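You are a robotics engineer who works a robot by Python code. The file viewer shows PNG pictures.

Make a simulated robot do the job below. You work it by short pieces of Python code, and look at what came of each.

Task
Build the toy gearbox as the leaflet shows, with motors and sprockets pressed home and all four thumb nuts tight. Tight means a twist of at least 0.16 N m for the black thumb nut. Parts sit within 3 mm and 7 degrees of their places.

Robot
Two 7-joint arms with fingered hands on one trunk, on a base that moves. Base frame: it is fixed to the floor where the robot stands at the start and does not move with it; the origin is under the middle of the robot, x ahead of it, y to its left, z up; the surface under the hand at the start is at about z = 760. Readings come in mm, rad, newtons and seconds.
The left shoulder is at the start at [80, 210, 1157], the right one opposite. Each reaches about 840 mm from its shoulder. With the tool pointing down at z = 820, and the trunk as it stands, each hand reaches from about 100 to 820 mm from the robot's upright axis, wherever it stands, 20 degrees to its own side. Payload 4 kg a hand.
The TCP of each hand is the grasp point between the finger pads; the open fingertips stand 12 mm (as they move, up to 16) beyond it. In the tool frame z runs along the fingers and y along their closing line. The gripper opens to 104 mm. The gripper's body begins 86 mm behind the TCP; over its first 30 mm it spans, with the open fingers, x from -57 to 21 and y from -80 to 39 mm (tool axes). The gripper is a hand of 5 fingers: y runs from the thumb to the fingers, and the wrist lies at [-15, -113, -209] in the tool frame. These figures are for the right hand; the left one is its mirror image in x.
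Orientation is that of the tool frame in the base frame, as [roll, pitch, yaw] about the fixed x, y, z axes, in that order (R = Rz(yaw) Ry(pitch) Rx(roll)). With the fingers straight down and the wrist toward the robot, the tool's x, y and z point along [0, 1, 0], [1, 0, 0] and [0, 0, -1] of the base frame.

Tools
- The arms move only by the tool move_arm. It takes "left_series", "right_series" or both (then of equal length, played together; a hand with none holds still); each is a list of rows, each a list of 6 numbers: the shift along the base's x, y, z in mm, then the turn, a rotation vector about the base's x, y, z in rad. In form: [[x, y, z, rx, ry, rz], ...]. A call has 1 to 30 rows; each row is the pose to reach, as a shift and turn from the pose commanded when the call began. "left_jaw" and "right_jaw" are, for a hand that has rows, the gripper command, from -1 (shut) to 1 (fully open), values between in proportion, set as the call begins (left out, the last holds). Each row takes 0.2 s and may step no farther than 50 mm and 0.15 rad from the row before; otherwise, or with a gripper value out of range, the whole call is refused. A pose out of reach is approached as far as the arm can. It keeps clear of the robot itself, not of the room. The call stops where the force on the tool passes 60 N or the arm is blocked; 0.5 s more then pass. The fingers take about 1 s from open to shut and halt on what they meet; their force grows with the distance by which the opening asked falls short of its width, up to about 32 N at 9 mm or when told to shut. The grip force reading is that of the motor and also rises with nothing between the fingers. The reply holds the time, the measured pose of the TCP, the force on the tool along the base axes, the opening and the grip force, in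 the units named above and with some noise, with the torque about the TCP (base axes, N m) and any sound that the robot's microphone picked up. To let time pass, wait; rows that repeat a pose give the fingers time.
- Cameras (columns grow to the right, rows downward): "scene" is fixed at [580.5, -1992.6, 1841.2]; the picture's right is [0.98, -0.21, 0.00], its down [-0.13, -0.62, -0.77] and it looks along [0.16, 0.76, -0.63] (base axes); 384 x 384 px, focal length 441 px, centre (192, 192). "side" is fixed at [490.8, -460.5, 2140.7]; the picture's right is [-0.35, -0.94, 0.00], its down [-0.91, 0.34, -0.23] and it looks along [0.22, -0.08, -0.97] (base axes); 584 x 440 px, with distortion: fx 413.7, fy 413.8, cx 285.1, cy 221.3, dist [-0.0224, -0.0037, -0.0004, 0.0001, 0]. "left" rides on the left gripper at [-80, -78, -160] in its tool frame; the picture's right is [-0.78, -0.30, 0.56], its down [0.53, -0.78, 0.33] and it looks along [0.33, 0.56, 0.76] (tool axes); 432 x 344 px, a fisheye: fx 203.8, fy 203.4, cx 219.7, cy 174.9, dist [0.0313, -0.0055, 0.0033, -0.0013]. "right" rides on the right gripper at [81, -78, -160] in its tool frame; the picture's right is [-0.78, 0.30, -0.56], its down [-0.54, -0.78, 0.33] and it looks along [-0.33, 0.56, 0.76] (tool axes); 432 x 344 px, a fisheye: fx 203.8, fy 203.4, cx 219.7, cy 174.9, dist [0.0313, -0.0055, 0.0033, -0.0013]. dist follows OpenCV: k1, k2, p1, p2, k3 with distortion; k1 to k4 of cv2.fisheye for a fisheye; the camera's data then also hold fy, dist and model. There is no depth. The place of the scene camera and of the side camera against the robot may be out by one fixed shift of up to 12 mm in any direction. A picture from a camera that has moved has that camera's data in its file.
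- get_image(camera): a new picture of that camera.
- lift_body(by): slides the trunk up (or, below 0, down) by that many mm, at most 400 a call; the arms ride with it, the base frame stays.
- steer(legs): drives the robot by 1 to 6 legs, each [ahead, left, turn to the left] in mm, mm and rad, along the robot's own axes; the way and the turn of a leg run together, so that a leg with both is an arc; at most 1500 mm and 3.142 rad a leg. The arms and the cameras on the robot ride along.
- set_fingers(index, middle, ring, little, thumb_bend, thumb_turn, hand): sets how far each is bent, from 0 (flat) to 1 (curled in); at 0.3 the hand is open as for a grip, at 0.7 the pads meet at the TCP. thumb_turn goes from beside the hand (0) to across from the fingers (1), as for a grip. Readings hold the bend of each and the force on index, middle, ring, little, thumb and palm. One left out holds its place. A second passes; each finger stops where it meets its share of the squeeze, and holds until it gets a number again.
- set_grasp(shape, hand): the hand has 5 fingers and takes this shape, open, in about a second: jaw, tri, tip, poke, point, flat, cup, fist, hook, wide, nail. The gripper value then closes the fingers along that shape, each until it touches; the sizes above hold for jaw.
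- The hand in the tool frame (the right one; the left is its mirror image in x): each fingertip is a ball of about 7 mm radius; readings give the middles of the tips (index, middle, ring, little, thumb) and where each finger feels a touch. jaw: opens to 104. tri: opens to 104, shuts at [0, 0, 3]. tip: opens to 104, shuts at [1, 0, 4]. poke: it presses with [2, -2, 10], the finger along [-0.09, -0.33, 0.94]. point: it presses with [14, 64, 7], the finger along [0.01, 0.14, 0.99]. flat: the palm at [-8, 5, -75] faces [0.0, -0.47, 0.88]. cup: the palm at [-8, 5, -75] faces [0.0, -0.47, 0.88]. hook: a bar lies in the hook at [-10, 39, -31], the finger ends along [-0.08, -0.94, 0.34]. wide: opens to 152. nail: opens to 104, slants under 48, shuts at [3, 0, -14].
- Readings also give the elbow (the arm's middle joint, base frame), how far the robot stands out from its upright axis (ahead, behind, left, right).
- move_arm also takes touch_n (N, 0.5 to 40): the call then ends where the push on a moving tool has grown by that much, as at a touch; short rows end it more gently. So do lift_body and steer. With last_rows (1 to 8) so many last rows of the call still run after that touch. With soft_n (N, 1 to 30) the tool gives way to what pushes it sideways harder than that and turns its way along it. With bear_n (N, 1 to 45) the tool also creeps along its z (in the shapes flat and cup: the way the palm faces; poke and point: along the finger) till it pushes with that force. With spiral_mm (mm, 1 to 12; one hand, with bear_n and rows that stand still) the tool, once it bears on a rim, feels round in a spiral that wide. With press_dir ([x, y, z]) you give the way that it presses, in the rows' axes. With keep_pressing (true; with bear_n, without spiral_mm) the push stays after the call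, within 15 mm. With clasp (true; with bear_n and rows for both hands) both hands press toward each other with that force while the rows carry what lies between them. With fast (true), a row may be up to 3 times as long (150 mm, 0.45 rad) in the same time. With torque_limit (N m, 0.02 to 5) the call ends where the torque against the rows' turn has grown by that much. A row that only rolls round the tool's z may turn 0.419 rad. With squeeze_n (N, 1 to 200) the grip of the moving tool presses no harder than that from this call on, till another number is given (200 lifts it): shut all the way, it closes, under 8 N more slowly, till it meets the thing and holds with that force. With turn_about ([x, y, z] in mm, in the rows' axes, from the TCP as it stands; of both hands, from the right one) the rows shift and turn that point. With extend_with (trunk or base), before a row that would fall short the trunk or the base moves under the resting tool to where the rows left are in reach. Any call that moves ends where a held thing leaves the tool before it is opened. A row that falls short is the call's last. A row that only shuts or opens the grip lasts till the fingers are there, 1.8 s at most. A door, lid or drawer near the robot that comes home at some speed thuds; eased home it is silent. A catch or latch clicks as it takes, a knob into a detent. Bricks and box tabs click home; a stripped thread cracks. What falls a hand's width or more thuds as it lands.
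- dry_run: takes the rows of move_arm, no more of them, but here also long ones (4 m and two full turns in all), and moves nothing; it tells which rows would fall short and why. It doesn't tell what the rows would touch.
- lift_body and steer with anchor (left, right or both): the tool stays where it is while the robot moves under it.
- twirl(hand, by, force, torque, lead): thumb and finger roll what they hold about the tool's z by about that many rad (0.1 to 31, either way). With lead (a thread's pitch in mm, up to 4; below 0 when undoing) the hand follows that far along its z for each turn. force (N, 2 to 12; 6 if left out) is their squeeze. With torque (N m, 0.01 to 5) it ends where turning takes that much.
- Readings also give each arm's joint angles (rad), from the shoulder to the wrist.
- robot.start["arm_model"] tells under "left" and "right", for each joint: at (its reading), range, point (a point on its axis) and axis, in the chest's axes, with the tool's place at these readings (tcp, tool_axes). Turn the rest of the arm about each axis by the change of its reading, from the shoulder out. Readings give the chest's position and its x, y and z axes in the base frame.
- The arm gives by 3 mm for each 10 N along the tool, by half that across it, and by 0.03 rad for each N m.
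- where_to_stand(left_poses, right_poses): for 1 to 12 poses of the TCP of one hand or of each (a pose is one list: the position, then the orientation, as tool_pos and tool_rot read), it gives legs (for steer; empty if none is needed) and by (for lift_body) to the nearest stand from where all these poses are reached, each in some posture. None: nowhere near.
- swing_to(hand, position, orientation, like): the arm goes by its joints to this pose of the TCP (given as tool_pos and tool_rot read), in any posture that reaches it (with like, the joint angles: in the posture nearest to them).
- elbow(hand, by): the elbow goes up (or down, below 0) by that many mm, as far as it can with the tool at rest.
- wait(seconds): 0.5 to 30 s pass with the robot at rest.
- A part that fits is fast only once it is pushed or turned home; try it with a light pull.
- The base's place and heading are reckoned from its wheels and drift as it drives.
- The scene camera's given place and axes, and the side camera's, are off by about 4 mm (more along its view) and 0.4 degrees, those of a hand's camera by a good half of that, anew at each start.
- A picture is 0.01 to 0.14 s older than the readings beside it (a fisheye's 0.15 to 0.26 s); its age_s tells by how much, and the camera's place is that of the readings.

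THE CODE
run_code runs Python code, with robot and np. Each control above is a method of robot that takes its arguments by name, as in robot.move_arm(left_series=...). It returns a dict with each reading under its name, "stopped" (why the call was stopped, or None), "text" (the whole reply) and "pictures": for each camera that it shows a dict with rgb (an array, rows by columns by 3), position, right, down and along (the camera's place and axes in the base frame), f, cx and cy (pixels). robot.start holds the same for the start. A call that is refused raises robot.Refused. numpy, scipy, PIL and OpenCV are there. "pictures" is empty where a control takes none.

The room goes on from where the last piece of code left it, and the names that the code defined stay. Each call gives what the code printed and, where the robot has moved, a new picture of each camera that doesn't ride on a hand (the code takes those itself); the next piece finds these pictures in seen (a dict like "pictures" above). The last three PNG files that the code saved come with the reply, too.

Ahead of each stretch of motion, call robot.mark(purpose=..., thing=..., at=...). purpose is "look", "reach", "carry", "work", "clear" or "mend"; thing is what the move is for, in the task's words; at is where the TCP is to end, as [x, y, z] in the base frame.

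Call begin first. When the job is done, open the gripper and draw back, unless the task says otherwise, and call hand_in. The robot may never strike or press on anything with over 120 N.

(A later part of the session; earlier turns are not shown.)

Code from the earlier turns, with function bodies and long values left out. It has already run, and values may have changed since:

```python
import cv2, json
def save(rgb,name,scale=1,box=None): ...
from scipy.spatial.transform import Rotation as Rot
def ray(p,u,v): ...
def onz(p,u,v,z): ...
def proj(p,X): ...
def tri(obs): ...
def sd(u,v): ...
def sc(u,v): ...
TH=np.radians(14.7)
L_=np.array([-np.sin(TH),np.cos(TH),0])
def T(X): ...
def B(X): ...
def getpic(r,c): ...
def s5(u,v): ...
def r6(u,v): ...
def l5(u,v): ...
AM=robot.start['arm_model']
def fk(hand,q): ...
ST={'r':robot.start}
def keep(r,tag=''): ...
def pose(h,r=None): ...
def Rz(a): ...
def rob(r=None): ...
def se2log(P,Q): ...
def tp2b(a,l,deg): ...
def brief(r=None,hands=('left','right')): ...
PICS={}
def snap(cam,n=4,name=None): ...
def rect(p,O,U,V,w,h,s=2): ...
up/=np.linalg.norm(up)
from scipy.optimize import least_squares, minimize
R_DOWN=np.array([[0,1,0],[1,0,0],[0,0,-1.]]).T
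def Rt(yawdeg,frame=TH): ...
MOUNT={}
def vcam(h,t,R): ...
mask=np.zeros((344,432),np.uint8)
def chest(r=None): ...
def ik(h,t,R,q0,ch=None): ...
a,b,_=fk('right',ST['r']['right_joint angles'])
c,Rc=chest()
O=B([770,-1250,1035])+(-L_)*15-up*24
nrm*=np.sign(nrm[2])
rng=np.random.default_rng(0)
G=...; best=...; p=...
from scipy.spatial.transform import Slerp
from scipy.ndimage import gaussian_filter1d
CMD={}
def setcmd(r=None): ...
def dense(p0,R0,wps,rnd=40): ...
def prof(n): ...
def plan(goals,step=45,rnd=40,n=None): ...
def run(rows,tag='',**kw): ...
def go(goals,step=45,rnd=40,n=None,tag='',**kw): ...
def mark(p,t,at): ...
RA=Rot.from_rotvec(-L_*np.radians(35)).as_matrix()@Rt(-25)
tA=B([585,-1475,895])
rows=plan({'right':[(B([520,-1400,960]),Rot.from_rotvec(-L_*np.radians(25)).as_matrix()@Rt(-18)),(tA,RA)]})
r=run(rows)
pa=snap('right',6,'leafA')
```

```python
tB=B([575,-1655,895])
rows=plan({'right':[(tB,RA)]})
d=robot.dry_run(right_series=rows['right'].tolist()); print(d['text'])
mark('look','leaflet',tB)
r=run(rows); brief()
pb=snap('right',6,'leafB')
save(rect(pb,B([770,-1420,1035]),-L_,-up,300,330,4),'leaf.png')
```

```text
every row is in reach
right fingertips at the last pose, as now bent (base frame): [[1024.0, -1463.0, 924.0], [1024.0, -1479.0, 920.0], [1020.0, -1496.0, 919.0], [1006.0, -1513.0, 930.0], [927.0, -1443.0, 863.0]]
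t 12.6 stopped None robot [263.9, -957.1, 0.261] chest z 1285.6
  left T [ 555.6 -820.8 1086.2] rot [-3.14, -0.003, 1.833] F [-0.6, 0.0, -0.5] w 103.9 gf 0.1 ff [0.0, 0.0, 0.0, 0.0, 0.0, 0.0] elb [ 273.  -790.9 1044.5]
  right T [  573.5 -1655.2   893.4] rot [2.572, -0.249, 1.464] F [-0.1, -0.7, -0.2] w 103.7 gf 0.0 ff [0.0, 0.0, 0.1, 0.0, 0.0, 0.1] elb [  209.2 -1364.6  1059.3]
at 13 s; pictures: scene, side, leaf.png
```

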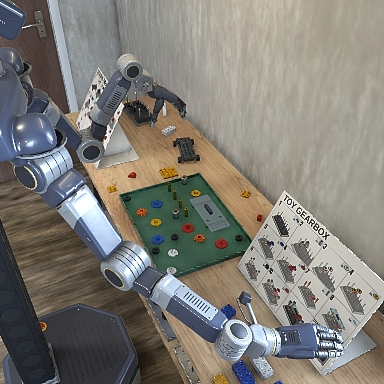

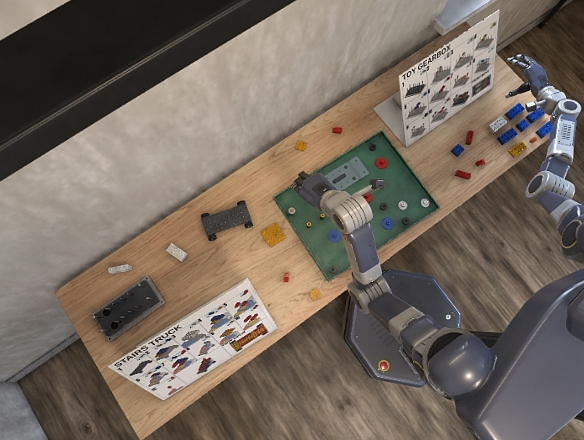

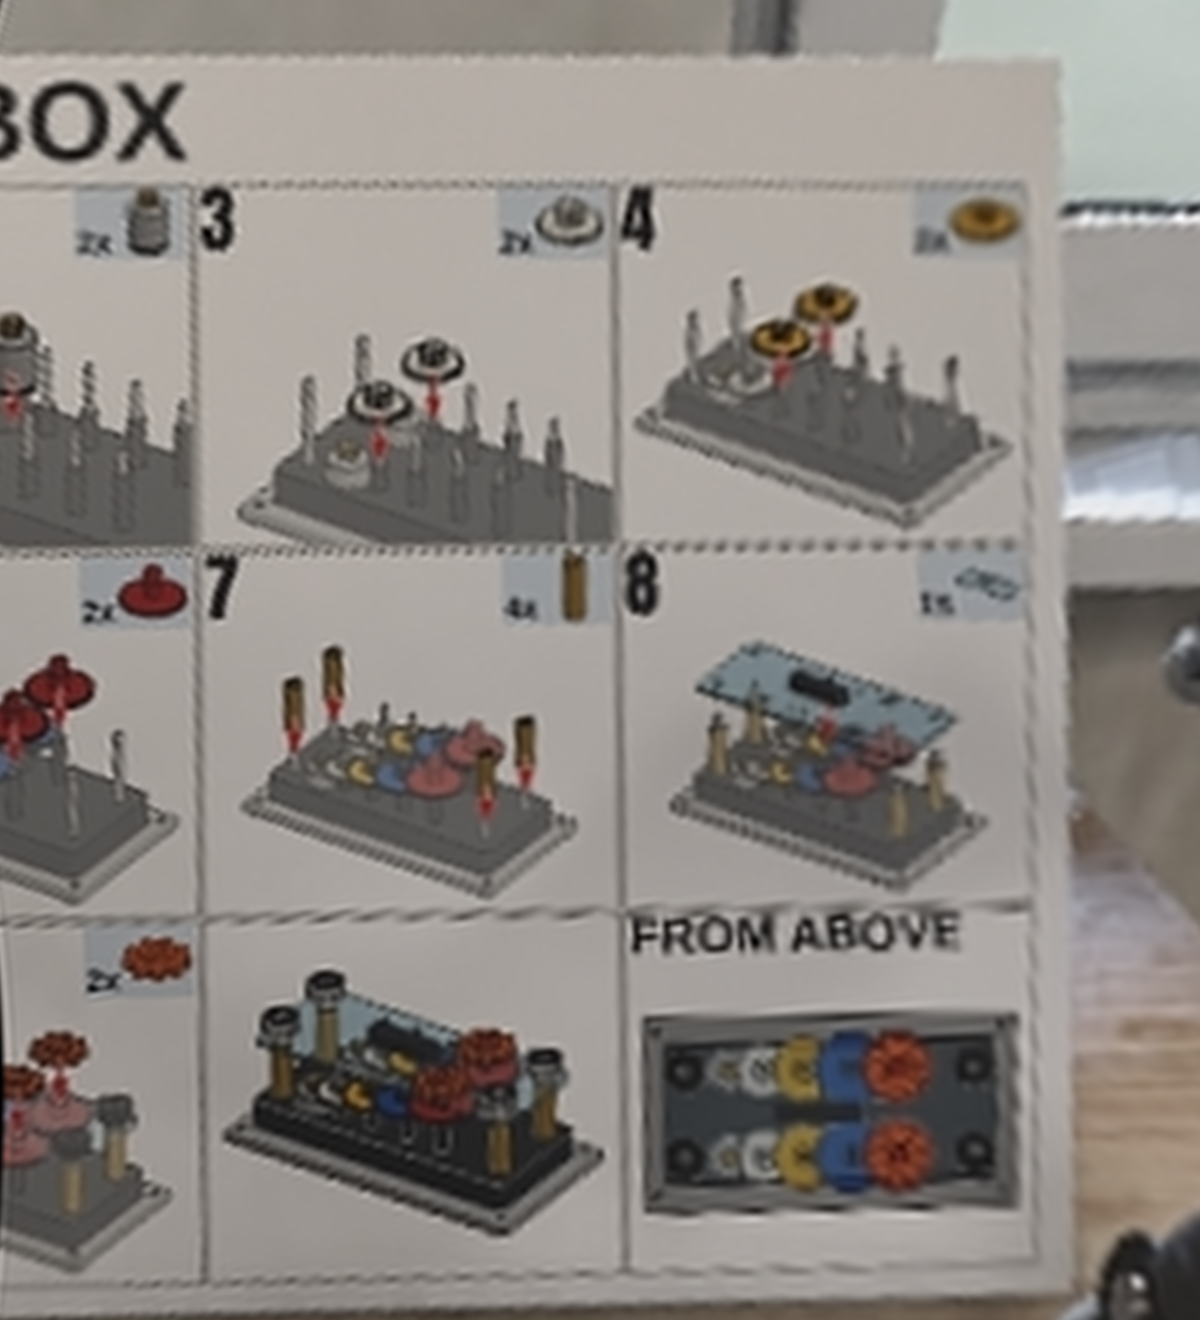

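```python
def p3(u,v): return ((u+.5)/3-.5,(v+.5)/3-.5)
obs={'motor1':((806,644),(148,280)),'motor2':((1082,661),(204,491)),'sp1':((867,715),(99,347)),'sp2':((934,681),(143,383)),'sp3':((1003,644),(192,423)),'sp4':((1071,603),(245,464)),
'yel1':((899,582),(221,339)),'yel2':((1124,761),(144,588)),'blu1':((984,776),(86,474)),'blu2':((1240,729),(217,682)),'red1':((1154,589),(293,540)),'red2':((1214,430),(461,548)),
'spr1':((1048,845),(55,564)),'spr2':((1210,529),(373,580)),'nut1':((938,928),None),'nut2':((1227,645),(279,632)),'nut4':((1170,369),(503,501)),
'h1':((935,536),(274,351)),'h2':((964,589),(236,390)),'h3':((1106,428),(423,461)),'h4':((1143,476),(393,505)),'H1':((1062,456),(382,431)),'H2':((1098,506),(349,472)),
'tBL':((762,582),(192,238)),'tBR':((1195,307),(574,515))}
for k,(a,b) in obs.items():
    if b: X,e=tri([(PICS['l1'],*p3(*a)),(PICS['r1'],*p3(*b))]); print(k,T(X),np.round(e[0],1))
save(PICS['r1']['rgb'],'r.png',7,(0,75,195,295))
save(PICS['leafA']['rgb'],'leaf.png',9,(35,45,205,140))
save(PICS['leafB']['rgb'],'leaf2.png',7,(10,40,210,275))
```

```text
motor1 [ 627.2 -785.1  796.2] 1.7
motor2 [ 512.4 -957.2  802.2] 1.3
sp1 [ 553.  -806.1  801.9] 2.8
sp2 [ 551.7 -860.4  802.8] 2.6
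sp3 [ 550.1 -915.2  802. ] 2.5
sp4 [ 548.6 -970.3  803.2] 2.9
yel1 [ 637.6 -869.4  774. ] 4.3
yel2 [ 435.3 -953.6  770.1] 3.0
blu1 [ 475.8 -859.9  773. ] 2.9
blu2 [  408.8 -1037.5   772.9] 2.7
red1 [  526.9 -1031.    783.8] 2.4
red2 [  594.9 -1145.8   788.1] 1.5
spr1 [ 408.2 -880.4  764.3] 2.7
spr2 [  539.6 -1099.2   769.2] 2.6
nut2 [  464.  -1058.4   775.4] 2.3
nut4 [  658.9 -1158.    778.7] 2.0
h1 [ 657.1 -913.4  772.4] 2.5
h2 [ 608.1 -911.3  769. ] 2.6
h3 [  652.3 -1080.5   771.9] 2.7
h4 [  603.4 -1080.3   769.4] 2.7
H1 [  654.3 -1035.9   771.5] 2.8
H2 [  604.1 -1034.5   773.1] 2.4
tBL [ 699.9 -767.8  778.9] 3.6
tBR [  689.7 -1222.2   777.1] 2.6
at 13 s; pictures: r.png, leaf.png, leaf2.png
```

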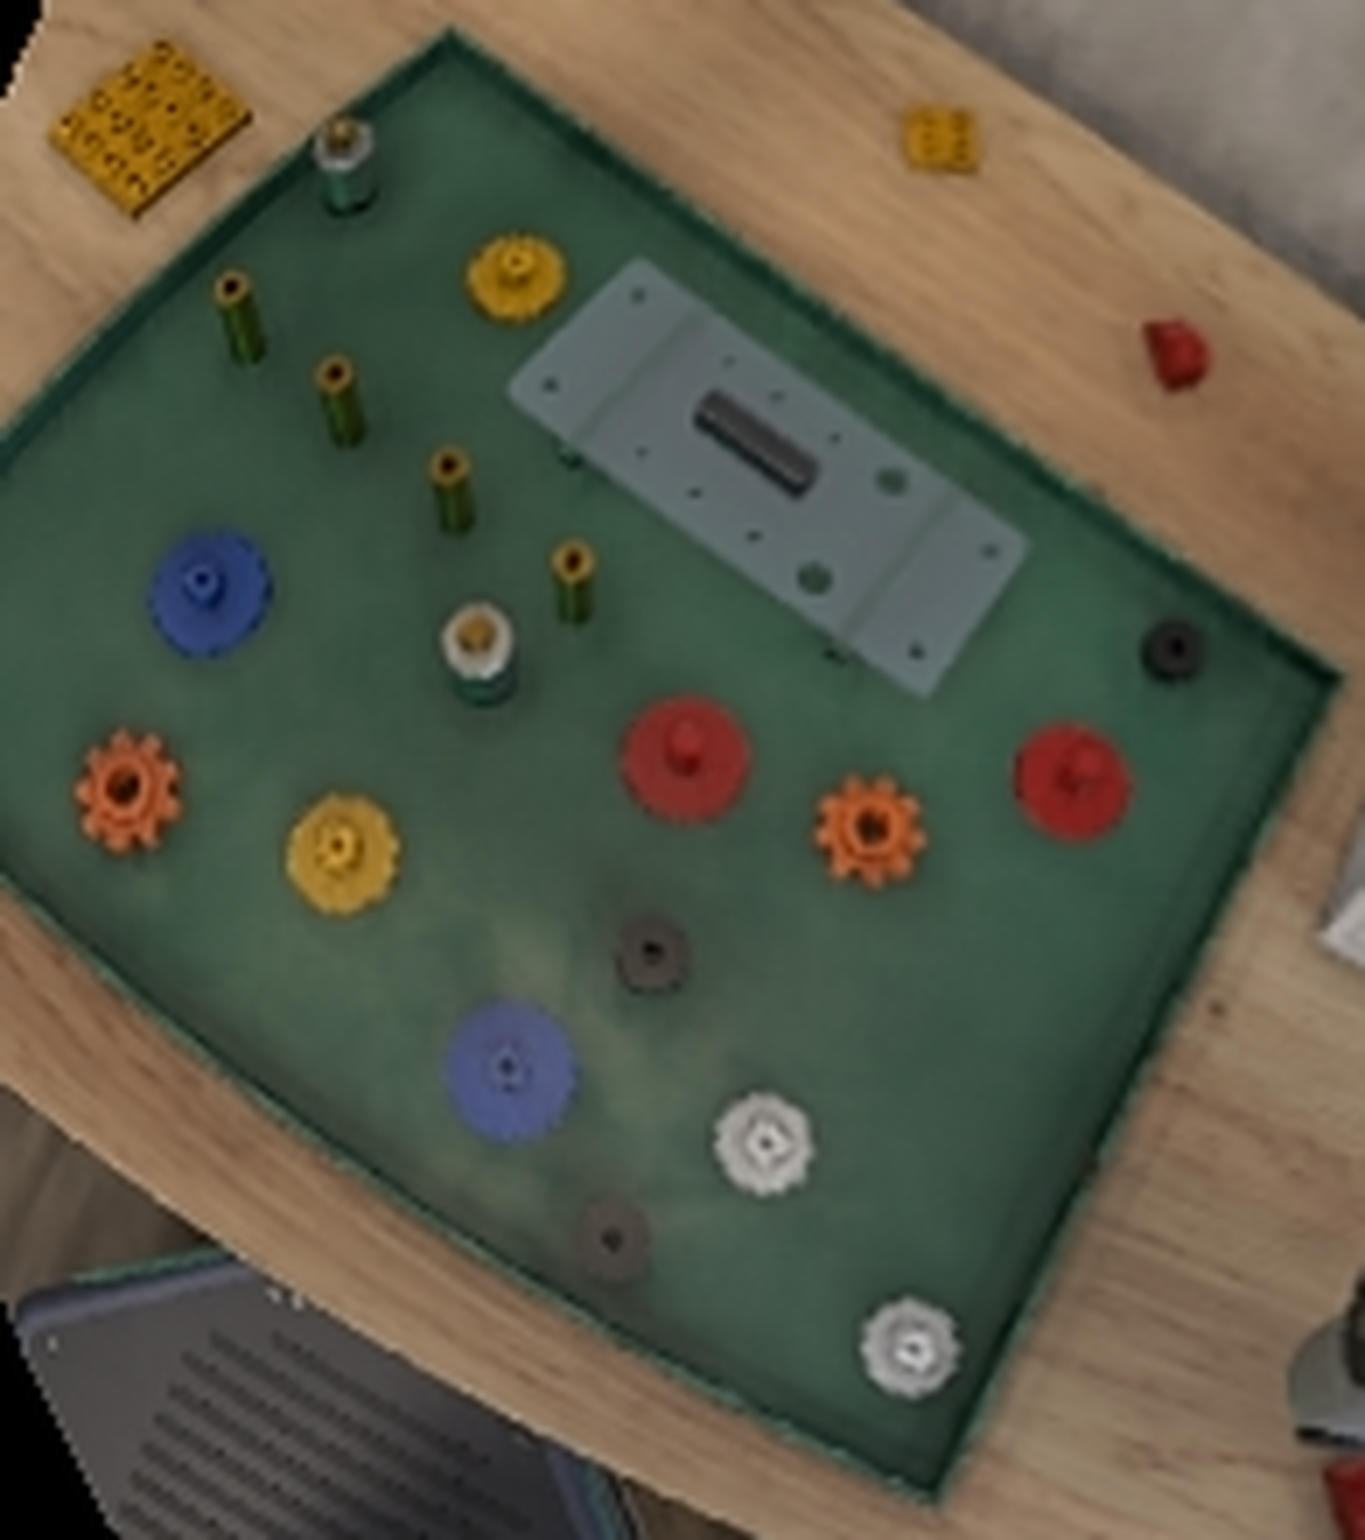

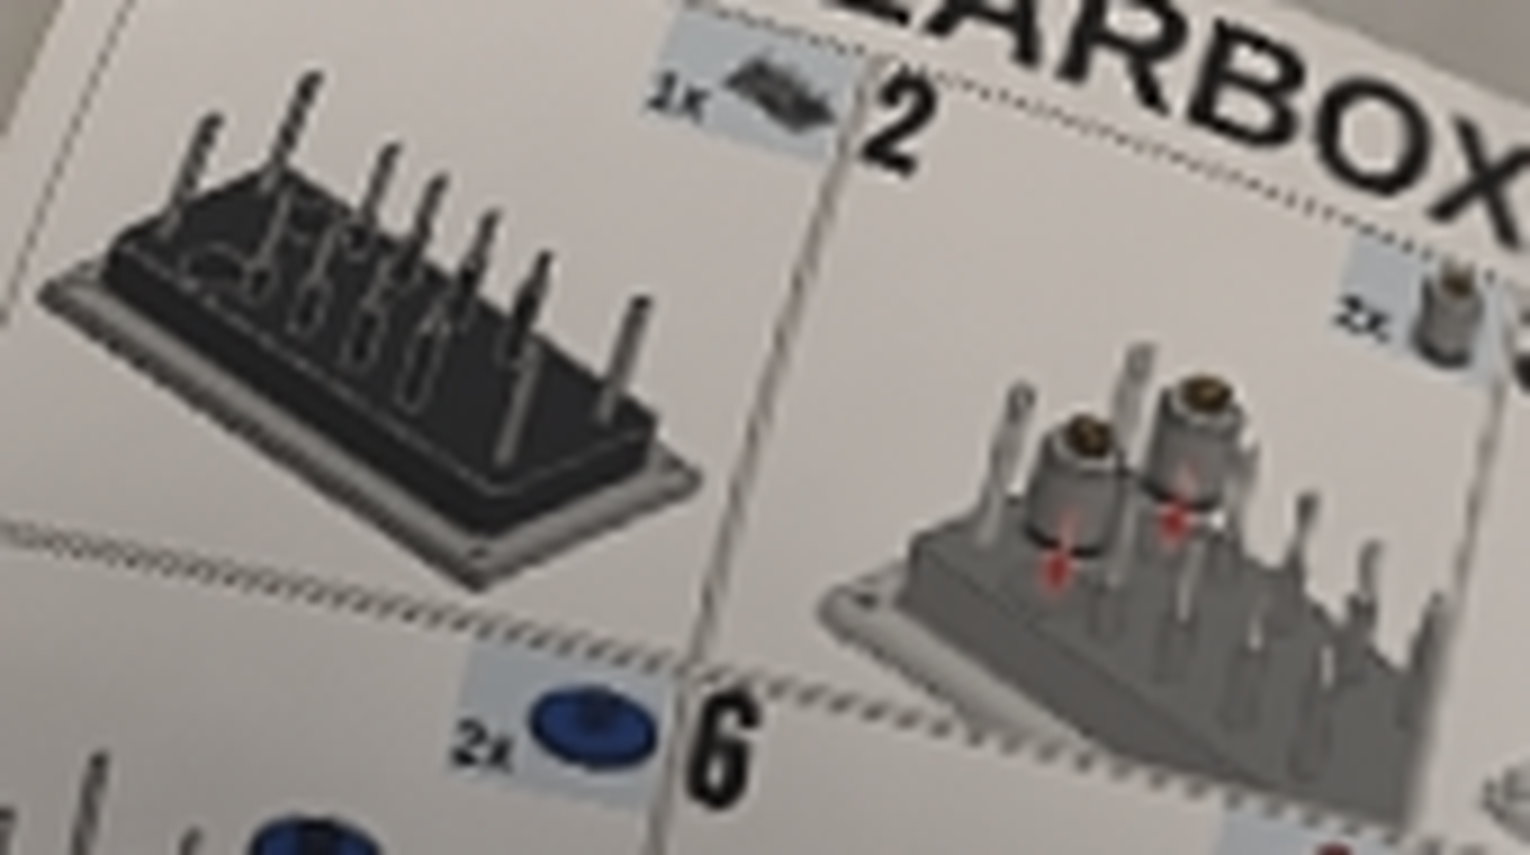

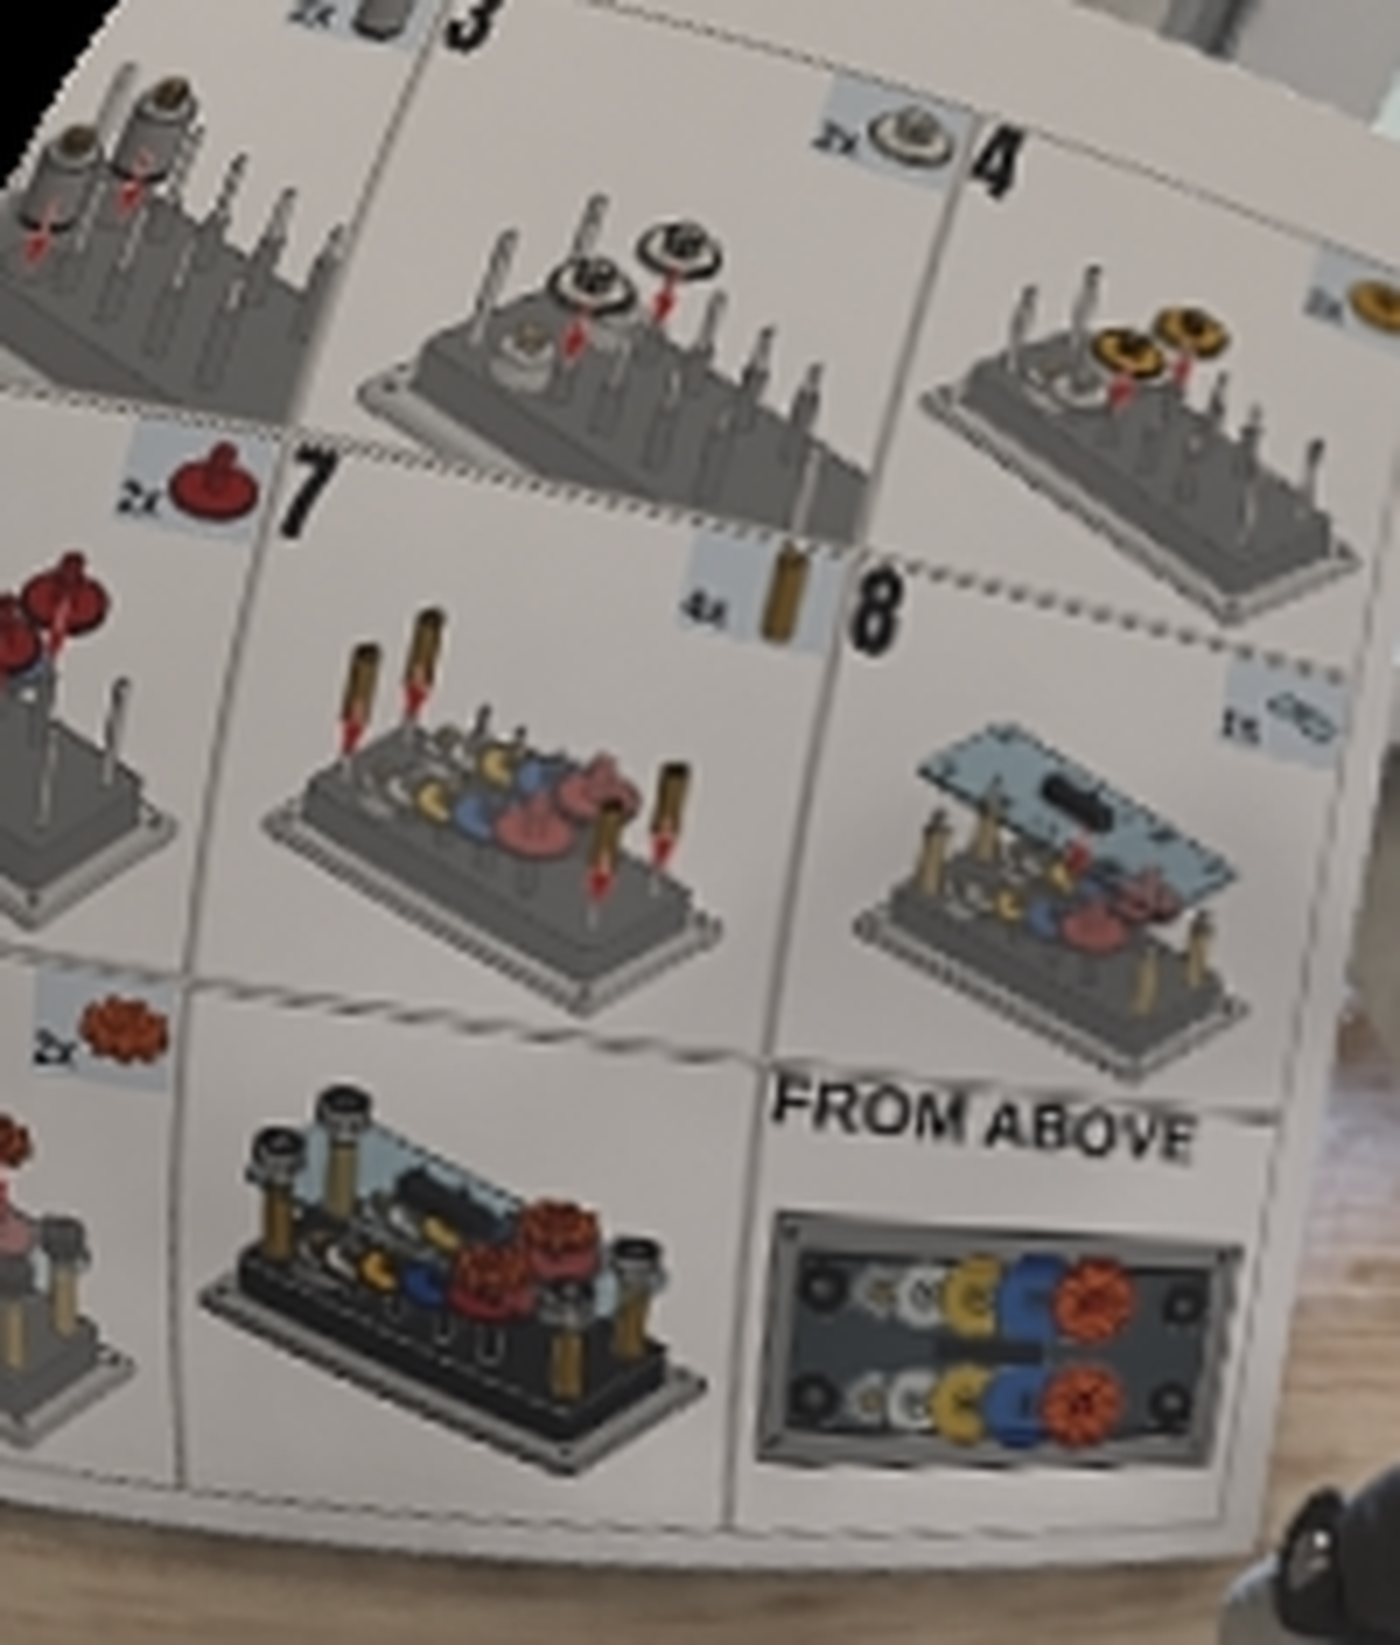

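```python
PART={k:T(tri([(PICS['l1'],*p3(*a)),(PICS['r1'],*p3(*b))])[0]) for k,(a,b) in obs.items() if b}
mark('reach','motors',B([512,-957,795]))
r=keep(robot.set_grasp(shape='tip',hand='right')); print(r['right_fingertips'],r['right_bend'],r['right_gripper_width'])
r=keep(robot.set_grasp(shape='tip',hand='left')); print(r['left_fingertips'],r['left_bend'],r['left_gripper_width'])
def jaw(w): return float(np.clip(2*w/104-1,-1,1))
r=go({'right':[(B([500,-1450,930]),Rot.from_rotvec(-L_*np.radians(18)).as_matrix()@Rt(-10)),(B([500,-1130,890]),Rt(12))]},right_jaw=jaw(36))
brief(); print(r['right_fingertips'],r['right_bend'])
p=snap('right',6,'r2'); save(p['rgb'],'r.png',3.5)
```

```text
[[-0.3, 57.3, 3.2], [-8.7, -3.7, -42.6], [-24.5, -6.6, -51.7], [-36.0, -8.9, -55.6], [-0.3, -59.1, 1.9]] [0.31, 0.9, 0.93, 0.92, 0.33, 0.97] 98.9
[[0.1, 58.1, 2.8], [8.4, -3.2, -41.5], [25.1, -7.4, -51.1], [36.5, -9.3, -55.9], [-0.1, -59.9, 1.4]] [0.31, 0.9, 0.93, 0.92, 0.33, 0.97] 98.9
t 18.4 stopped None robot [263.9, -957.1, 0.261] chest z 1286.5
  left T [ 556.1 -820.7 1085.6] rot [-3.14, -0.001, 1.833] F [0.1, 0.4, 0.0] w 98.9 gf 0.0 ff [0.0, 0.0, 0.1, 0.0, 0.0, 0.0] elb [ 275.5 -792.7 1044.3]
  right T [  497.2 -1130.8   891.3] rot [3.14, -0.002, 2.039] F [0.7, -0.1, 0.4] w 35.6 gf 0.1 ff [0.1, 0.0, 0.1, 0.0, 0.0, 0.1] elb [  114.  -1222.2   986.2]
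[[-0.2, 24.6, 3.5], [-8.6, -4.0, -46.9], [-24.7, -6.7, -54.8], [-36.6, -8.7, -61.1], [0.4, -26.1, 3.1]] [0.56, 0.93, 0.95, 0.96, 0.55, 1.0]
at 18 s; pictures: scene, side, r.png
```

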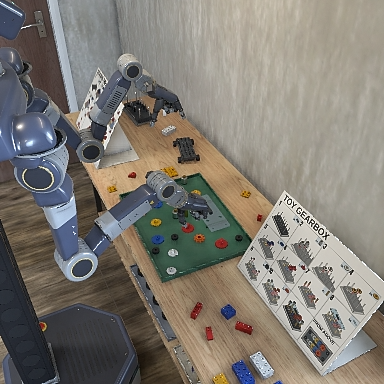

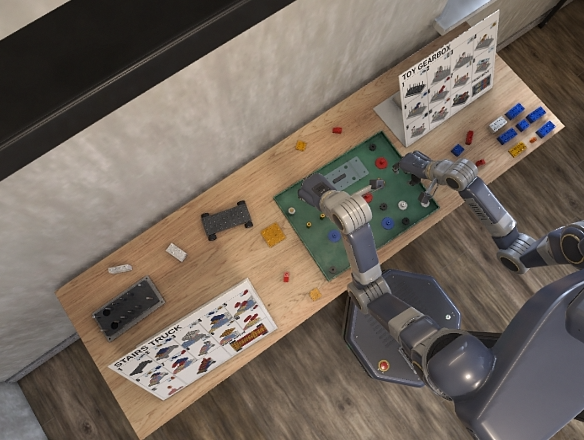

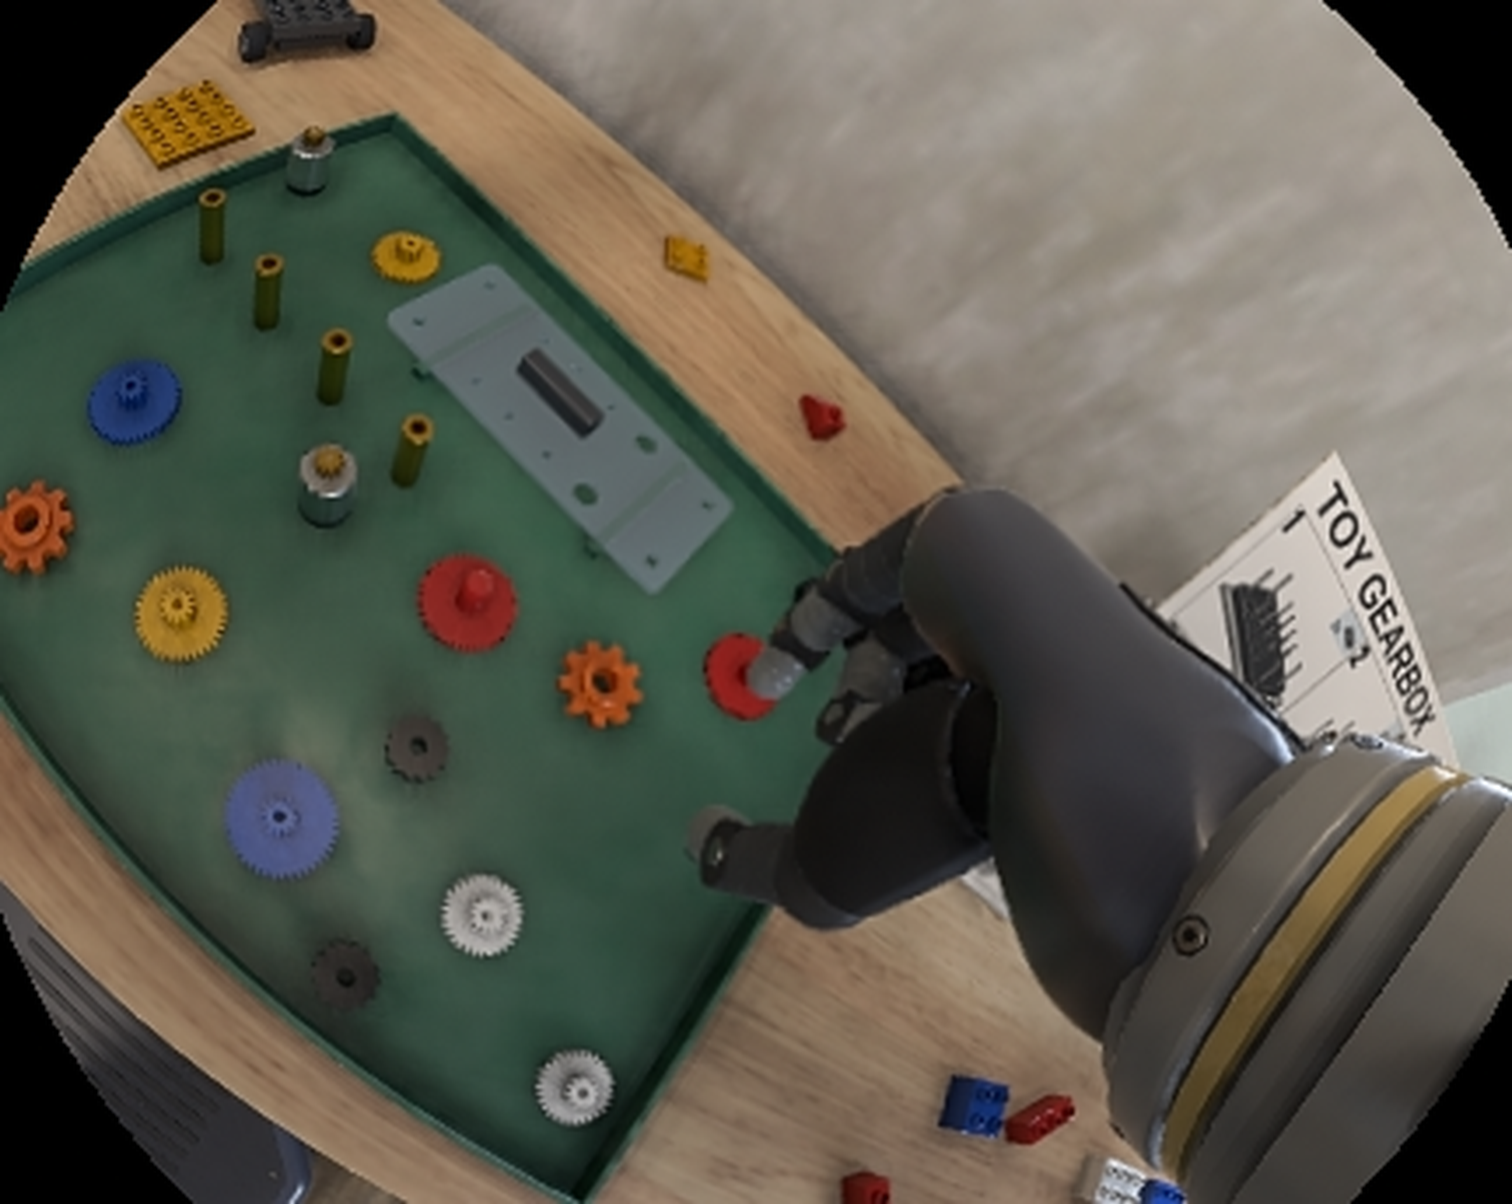

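```python
def camtool(h,p):
    Rc=np.stack([p['right'],p['down'],p['along']],1); U,_,Vt=np.linalg.svd(Rc); Rc=U@Vt
    R=Rc@MOUNT[h][1].T; return np.array(p['position'])-R@MOUNT[h][0],R
p=snap('left',6,'l2')
for k in ('l1','l2'): print(k,np.round(PICS[k]['position'],2).tolist(),PICS[k]['along'].tolist(),PICS[k]['read']['left_tool_pos'])
r=go({'right':[(B([512,-957,850]),Rt(14))],'left':[(B([627,-785,860]),Rt(-10))]},left_jaw=jaw(36))
brief()
for h in ('left','right'):
    p=snap(h,6,h[0]+'3'); t,R=pose(h); Rc=np.stack([p['right'],p['down'],p['along']],1)
    print(h,np.round(R.T@(p['position']-t),2).tolist(),np.round(Rot.from_matrix(R.T@Rc).as_rotvec(),4).tolist(), 'cmd',T(CMD[h][0]),r[h+'_fingertips'])
    save(p['rgb'],h[0]+'.png',3.5)
```

```text
l1 [692.2, -750.9, 1243.5] [0.448, 0.4654, -0.7633] [744.3, -651.3, 1086.3]
l2 [691.1, -751.3, 1244.3] [0.4482, 0.46649999999999997, -0.7625000000000001] [746.2, -652.7, 1085.6]
t 21.1 stopped None robot [263.9, -957.1, 0.261] chest z 1283.4
  left T [ 626.5 -786.9  860. ] rot [3.137, 0.005, 1.657] F [0.1, -0.1, 1.0] w 34.9 gf 0.2 ff [0.0, 0.0, 0.1, 0.0, 0.0, 0.0] elb [ 219.6 -773.1 1015.8]
  right T [ 509.8 -957.3  849.9] rot [3.139, 0.002, 2.067] F [0.6, 0.0, -0.5] w 35.6 gf 0.0 ff [0.1, 0.0, 0.1, 0.0, 0.0, 0.0] elb [  197.3 -1213.5  1001. ]
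left [-80.26, -77.5, -159.56] [-0.674, -0.669, -2.5053] cmd [ 627. -785.  860.] [[0.2, 25.4, 4.0], [9.1, -3.9, -47.5], [25.6, -6.6, -56.9], [35.6, -8.4, -62.0], [-0.6, -25.5, 3.0]]
right [80.95, -78.28, -160.27] [-0.6736, 0.6698, 2.5062] cmd [ 512. -957.  850.] [[-0.2, 24.6, 3.5], [-8.6, -4.0, -46.9], [-24.7, -6.7, -54.8], [-36.6, -8.7, -61.1], [0.4, -26.1, 3.1]]
at 21 s; pictures: scene, side, l.png, r.png
```

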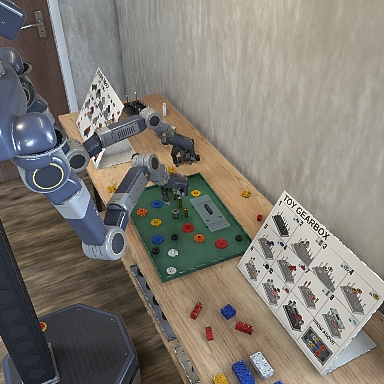

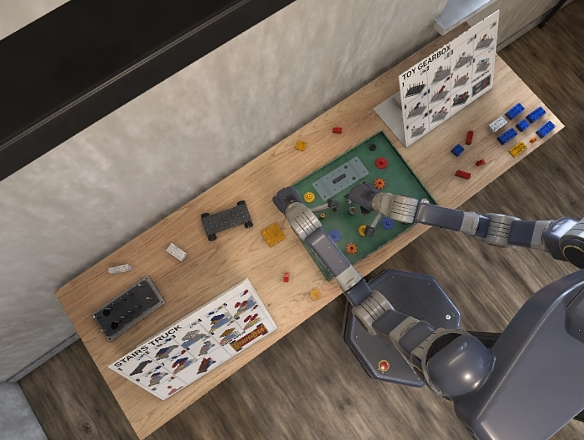

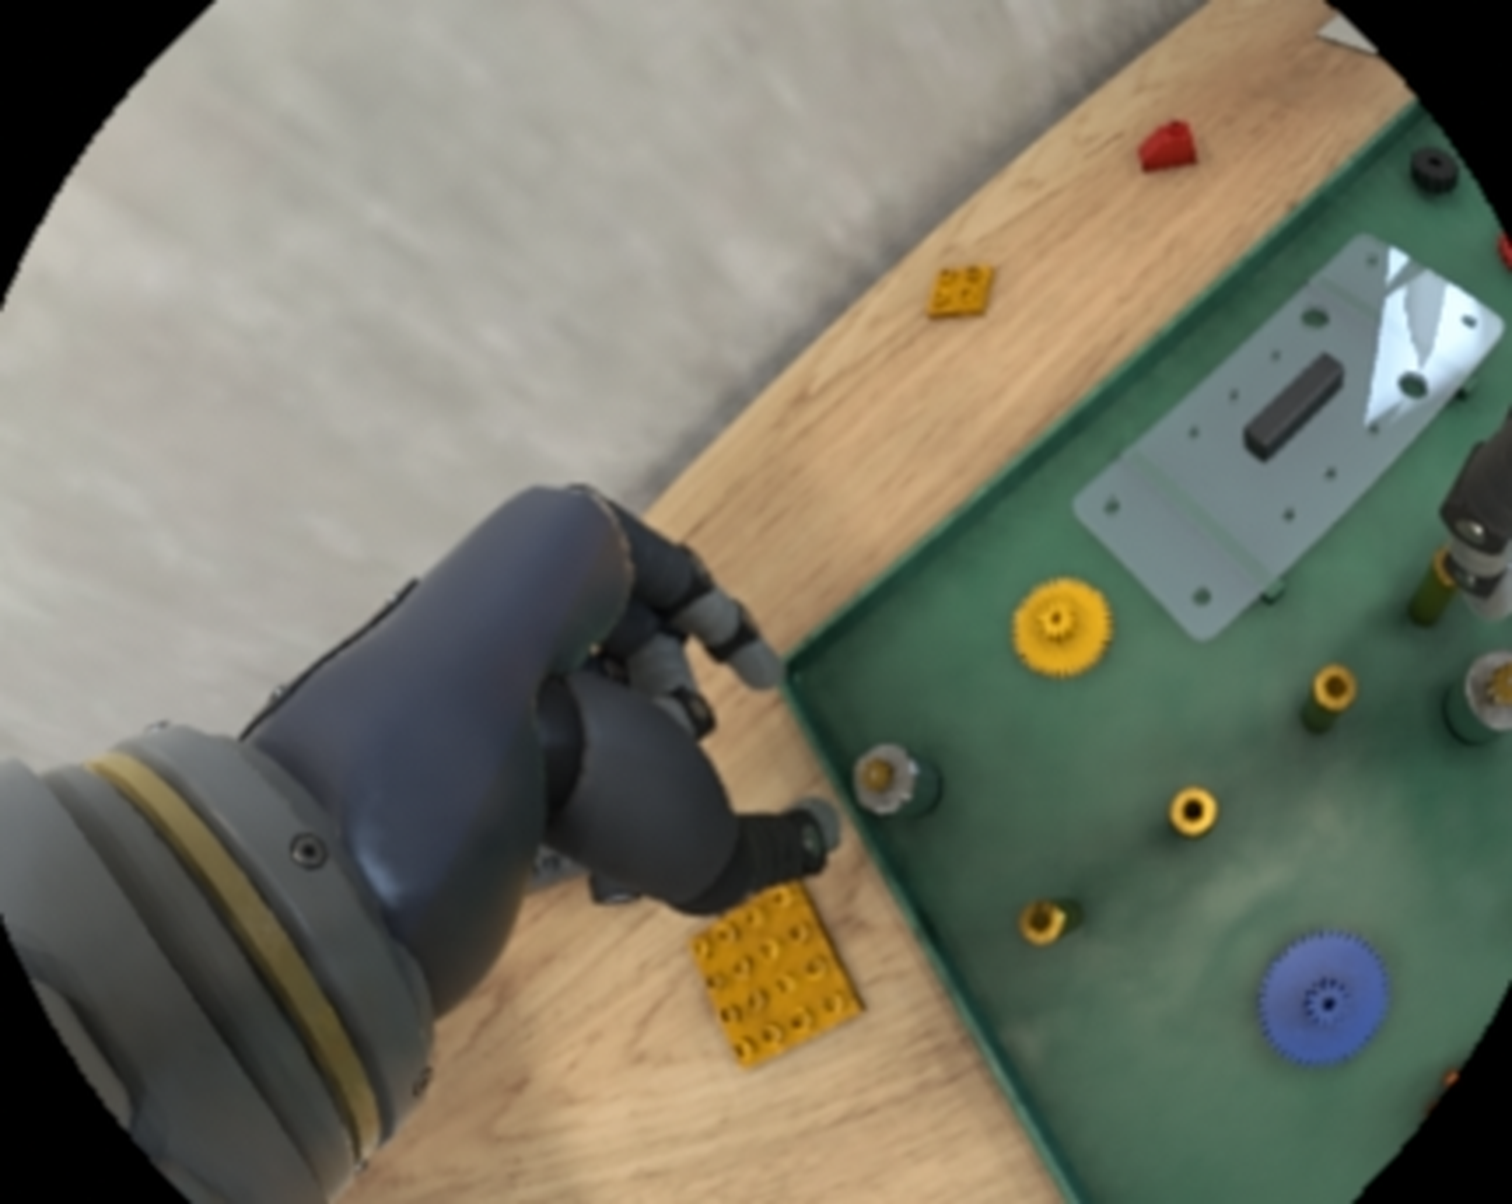

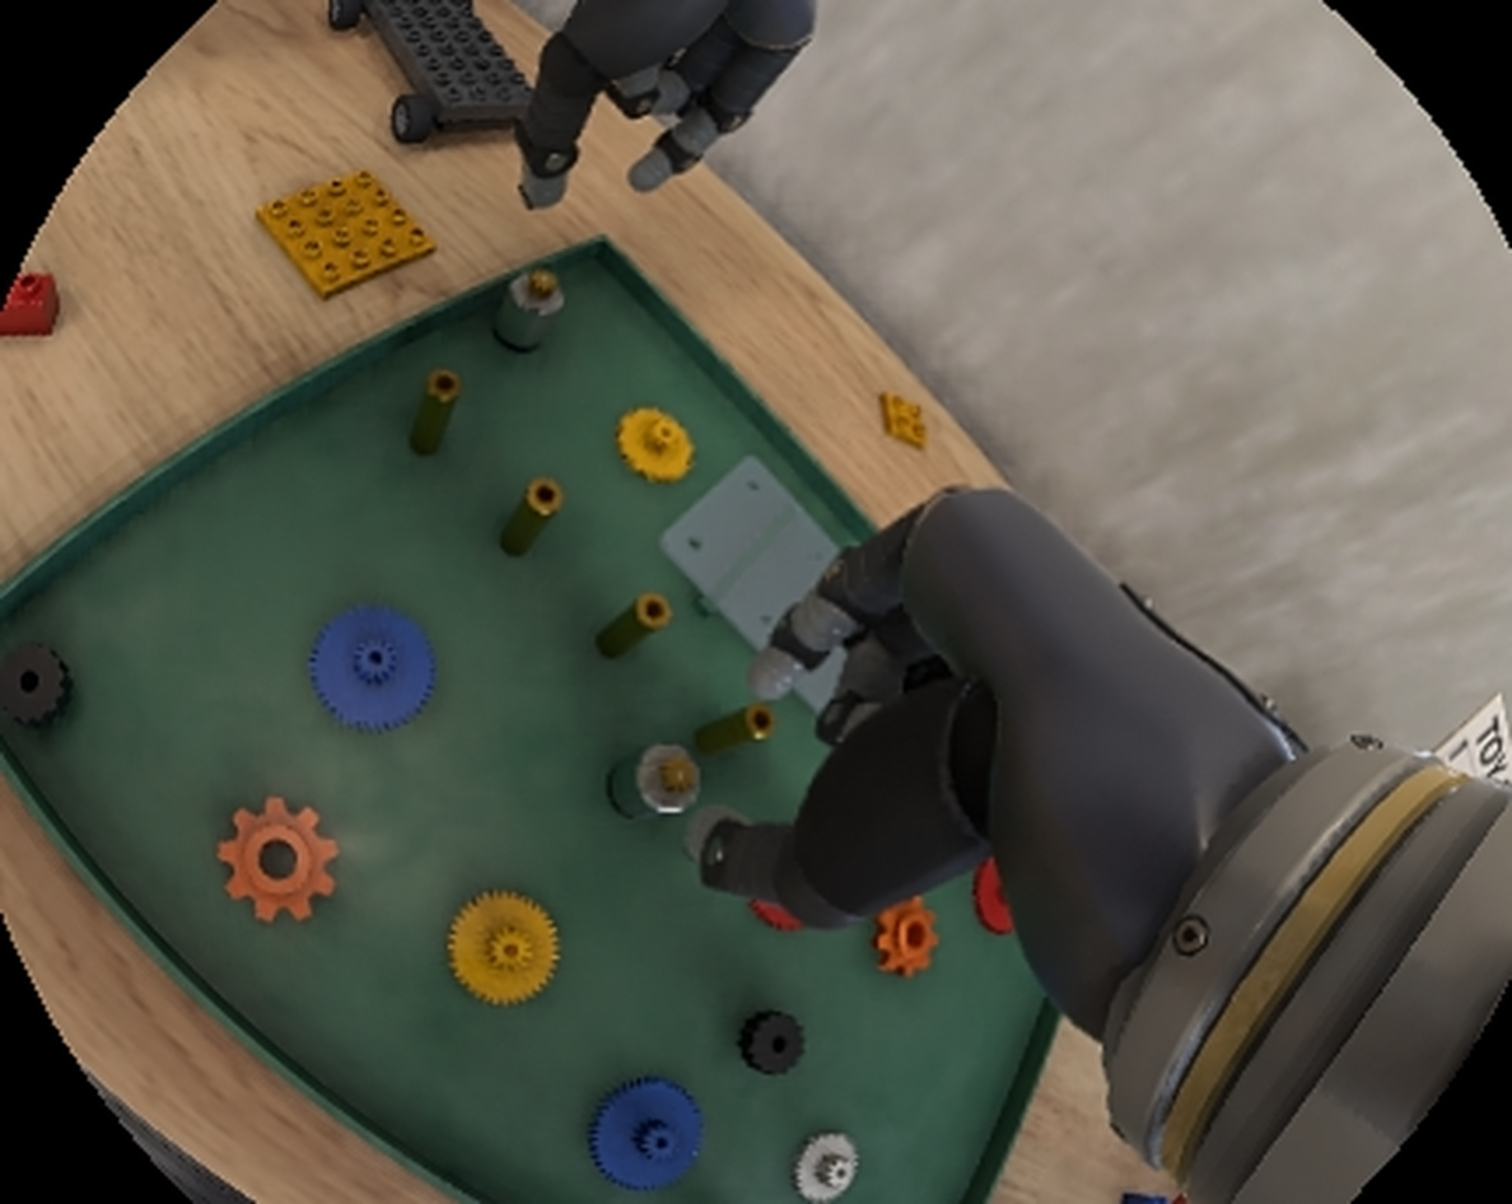

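```python
from PIL import ImageDraw
def blob(p,u,v,sig,sign=-1,rad=2.0,ch=None):
    g=np.asarray(p['rgb'],np.float32); g=g.max(2) if ch is None else g@np.array(ch,np.float32)
    g=np.pad(g,20,mode='edge'); R=12;U=8; iu,iv=int(round(u)),int(round(v))
    c=g[iv-R+20:iv+R+21,iu-R+20:iu+R+21]; c=cv2.resize(c,None,fx=U,fy=U,interpolation=cv2.INTER_CUBIC)
    d=sign*(cv2.GaussianBlur(c,(0,0),sig*U)-cv2.GaussianBlur(c,(0,0),sig*U*1.5))
    yy,xx=np.mgrid[:d.shape[0],:d.shape[1]]; X=(xx+.5)/U-.5+iu-R; Y=(yy+.5)/U-.5+iv-R
    d2=np.where((X-u)**2+(Y-v)**2<rad**2,d,-1e9); k=np.unravel_index(d2.argmax(),d.shape)
    return float(X[k]),float(Y[k]),float(d[k])
def p35(u,v): return ((u+.5)/3.5-.5,(v+.5)/3.5-.5)
seeds={'l1':{k:p3(*a) for k,(a,b) in obs.items() if k[:2] not in('tB','mo','re') and k[:3]!='spr'},
 'r1':{**{k:p3(*b) for k,(a,b) in obs.items() if b and k[:2] not in('tB','mo','re') and k[:3]!='spr'},'nut3':p3(262,755),'wh1':p3(327,714),'wh2':p3(391,803)},
 'r2':{k:p35(*v) for k,v in dict(sp1=(212,197),sp2=(269,263),sp3=(337,341),sp4=(417,428),yel1=(410,244),yel2=(177,604),blu1=(131,386),blu2=(279,817),nut2=(418,745),nut3=(345,976),wh1=(485,915),wh2=(580,1092),h1=(490,286),h2=(419,322),h3=(708,505),h4=(651,561),H1=(646,443),H2=(585,493),a1=(477,382),a2=(509,415),a3=(546,455)).items()},
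 'l3':{k:p35(*v) for k,v in dict(sp1=(1040,921),sp2=(1193,811),sp3=(1335,687),yel1=(1056,619),blu1=(1328,1003),nut4=(1434,163),h1=(1111,506),h2=(1201,597),h3=(1372,260),h4=(1468,321),H1=(1314,317),H2=(1412,385),a1=(1288,515),a2=(1330,473),a3=(1374,428)).items()},
 'r3':{k:p35(*v) for k,v in dict(sp1=(444,383),sp2=(545,494),sp3=(654,610),sp4=(760,720),yel1=(664,432),yel2=(510,949),blu1=(375,658),blu2=(660,1142),nut1=(29,681),nut2=(778,1044),h1=(753,485),h2=(695,543),a1=(767,619)).items()}}
dia=lambda k: 6.5 if k[:2] in('sp','nu') else 11 if k[0]=='H' else 5.5 if k[0]=='h' else 4
OBS=[]
for pn,d in seeds.items():
    p=PICS[pn]
    for k,(u,v) in d.items():
        dist=np.linalg.norm(onz(p,u,v,780)-p['position']); sig=max(.7,dia(k)*204/dist*.28)
        ch=(.8,0,.2) if k[0] in 'hHa' else None
        if k[0] in 'hHa': ch=(.4,0,.6)
        b=blob(p,u,v,sig,ch=ch,rad=1.5); OBS.append((pn,k,b[0],b[1]))
def poseR(p):
    Rc=np.stack([p['right'],p['down'],p['along']],1); U,_,Vt=np.linalg.svd(Rc); return np.array(p['position'],float),U@Vt
def withpose(p,t,R):
    q=dict(p); q['position']=t; q['right'],q['down'],q['along']=R.T; return q
ms={h:[] for h in('left','right')}
for pn,p in PICS.items():
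    h=p['cam']; t,R=pose(h,p['read']); tc,Rc=poseR(p); ms[h].append((R.T@(tc-t),R.T@Rc))
for h in ms: print(h,np.mean([a for a,b in ms[h]],0),np.std([a for a,b in ms[h]],0),np.round(Rot.from_matrix([b for a,b in ms[h]]).mean().as_rotvec(),4).tolist())
Mx=np.diag([-1,1,1.]); Rr=Rot.from_matrix([b for a,b in ms['right']]+[Mx@b@Mx for a,b in ms['left']]).mean().as_matrix()
MOUNT={'right':(np.array([80.5,-78,-159.8]),Rr),'left':(np.array([-80.5,-78,-159.8]),Mx@Rr@Mx)}
def toolest(p):
    h=p['cam']; t1,R1=pose(h,p['read']); t2,R2=camtool(h,p)
    R=Rot.from_matrix([R1,R2]).mean().as_matrix(); t2=np.array(p['position'])-R@MOUNT[h][0]
    return (t1+t2)/2,R
CAL={h:np.zeros(6) for h in('left','right')}
def camof(p,t,R,cal=None):
    h=p['cam']; c=CAL[h] if cal is None else cal
    return withpose(p,t+R@(MOUNT[h][0]+c[:3]),R@Rot.from_rotvec(c[3:]/1000).as_matrix()@MOUNT[h][1])
names=sorted({o[1] for o in OBS if sum(q[1]==o[1] for q in OBS)>1}); pns=list(seeds)
X0=np.array([tri([(PICS[o[0]],o[2],o[3]) for o in OBS if o[1]==k])[0] for k in names])
TE={pn:toolest(PICS[pn]) for pn in pns}
def unpack(x):
    cal={'left':x[:6],'right':x[6:12]}; dp=x[12:12+6*len(pns)].reshape(-1,6); X=x[12+6*len(pns):].reshape(-1,3)
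    cams={pn:camof(PICS[pn],TE[pn][0]+dp[i,:3],Rot.from_rotvec(dp[i,3:]/1000).as_matrix()@TE[pn][1],cal[PICS[pn]['cam']]) for i,pn in enumerate(pns)}
    return cal,dp,X,cams
use=[o for o in OBS if o[1] in names]
def resf(x):
    cal,dp,X,cams=unpack(x); out=[]
    for pn in pns:
        oo=[o for o in use if o[0]==pn]
        out.append(((proj(cams[pn],X[[names.index(o[1]) for o in oo]])-np.array([o[2:] for o in oo]))/.25).ravel())
    return np.r_[np.concatenate(out),(x[:12].reshape(2,6)/[1.5,1.5,1.5,3,3,3]).ravel(),(dp/[.6,.6,.6,1.2,1.2,1.2]).ravel()]
s=least_squares(resf,np.r_[np.zeros(12+6*len(pns)),X0.ravel()],loss='soft_l1')
cal,dp,X,cams=unpack(s.x); print(cal); print(dp); print('rms px',np.sqrt(np.mean(s.fun[:2*len(use)]**2))*.25)
print('sd',np.sqrt(np.diag(np.linalg.inv(s.jac.T@s.jac)))[:12])
for k,x in zip(names,X): print(k,T(x))
```

```text
left [ -81.2  -77.6 -158.5] [1.  1.1 1. ] [-0.6725, -0.6702, -2.5069]
right [  79.9  -78.4 -159.5] [1.  0.9 0.7] [-0.6753, 0.6718, 2.5061]
{'left': array([-0.7, -0.9,  0.4,  1.9, -0.9, -1.5]), 'right': array([ 0.4,  2.2, -0.4, -1.3, -2.2,  1. ])}
[[ 0.  -0.3 -0.  -0.4 -0.   0.2]
 [ 0.1 -0.7  0.  -0.2 -0.2 -0.1]
 [-0.4  2.2  0.3  0.3 -0.2 -0.6]
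 [-0.1  0.2 -0.   0.4  0.1  0. ]
 [ 0.3 -0.  -0.3 -0.5  0.2  0.4]]
rms px 0.20182039527908002
sd [1.3 1.6 1.2 2.5 2.3 2.4 1.2 1.8 1.2 2.5 2.4 2.3]
H1 [  654.  -1036.4   772.9]
H2 [  604.7 -1035.3   773.1]
a1 [ 606.3 -957.1  773.4]
a2 [ 606.  -981.6  772.4]
a3 [  605.3 -1008.3   773.1]
blu1 [ 477.4 -860.4  775.8]
blu2 [  409.7 -1038.3   776.7]
h1 [ 657.4 -913.7  772.9]
h2 [ 607.6 -912.5  772.7]
h3 [  653.  -1081.4   773. ]
h4 [  602.9 -1080.    773.9]
nut1 [ 386.2 -787.3  774.9]
nut2 [  464.8 -1059.1   778.3]
nut3 [  381.3 -1091.2   791.6]
nut4 [  660.8 -1160.1   777.2]
sp1 [ 553.6 -806.3  802.1]
sp2 [ 552.2 -861.   801.8]
sp3 [ 550.9 -915.9  801.7]
sp4 [ 549.1 -971.1  802.6]
wh1 [  431.7 -1119.5   771.4]
wh2 [  395.4 -1188.4   779.7]
yel1 [ 638.1 -868.6  775.4]
yel2 [ 436.2 -954.9  775.4]
at 21 s; pictures: none, as the robot has not moved
```

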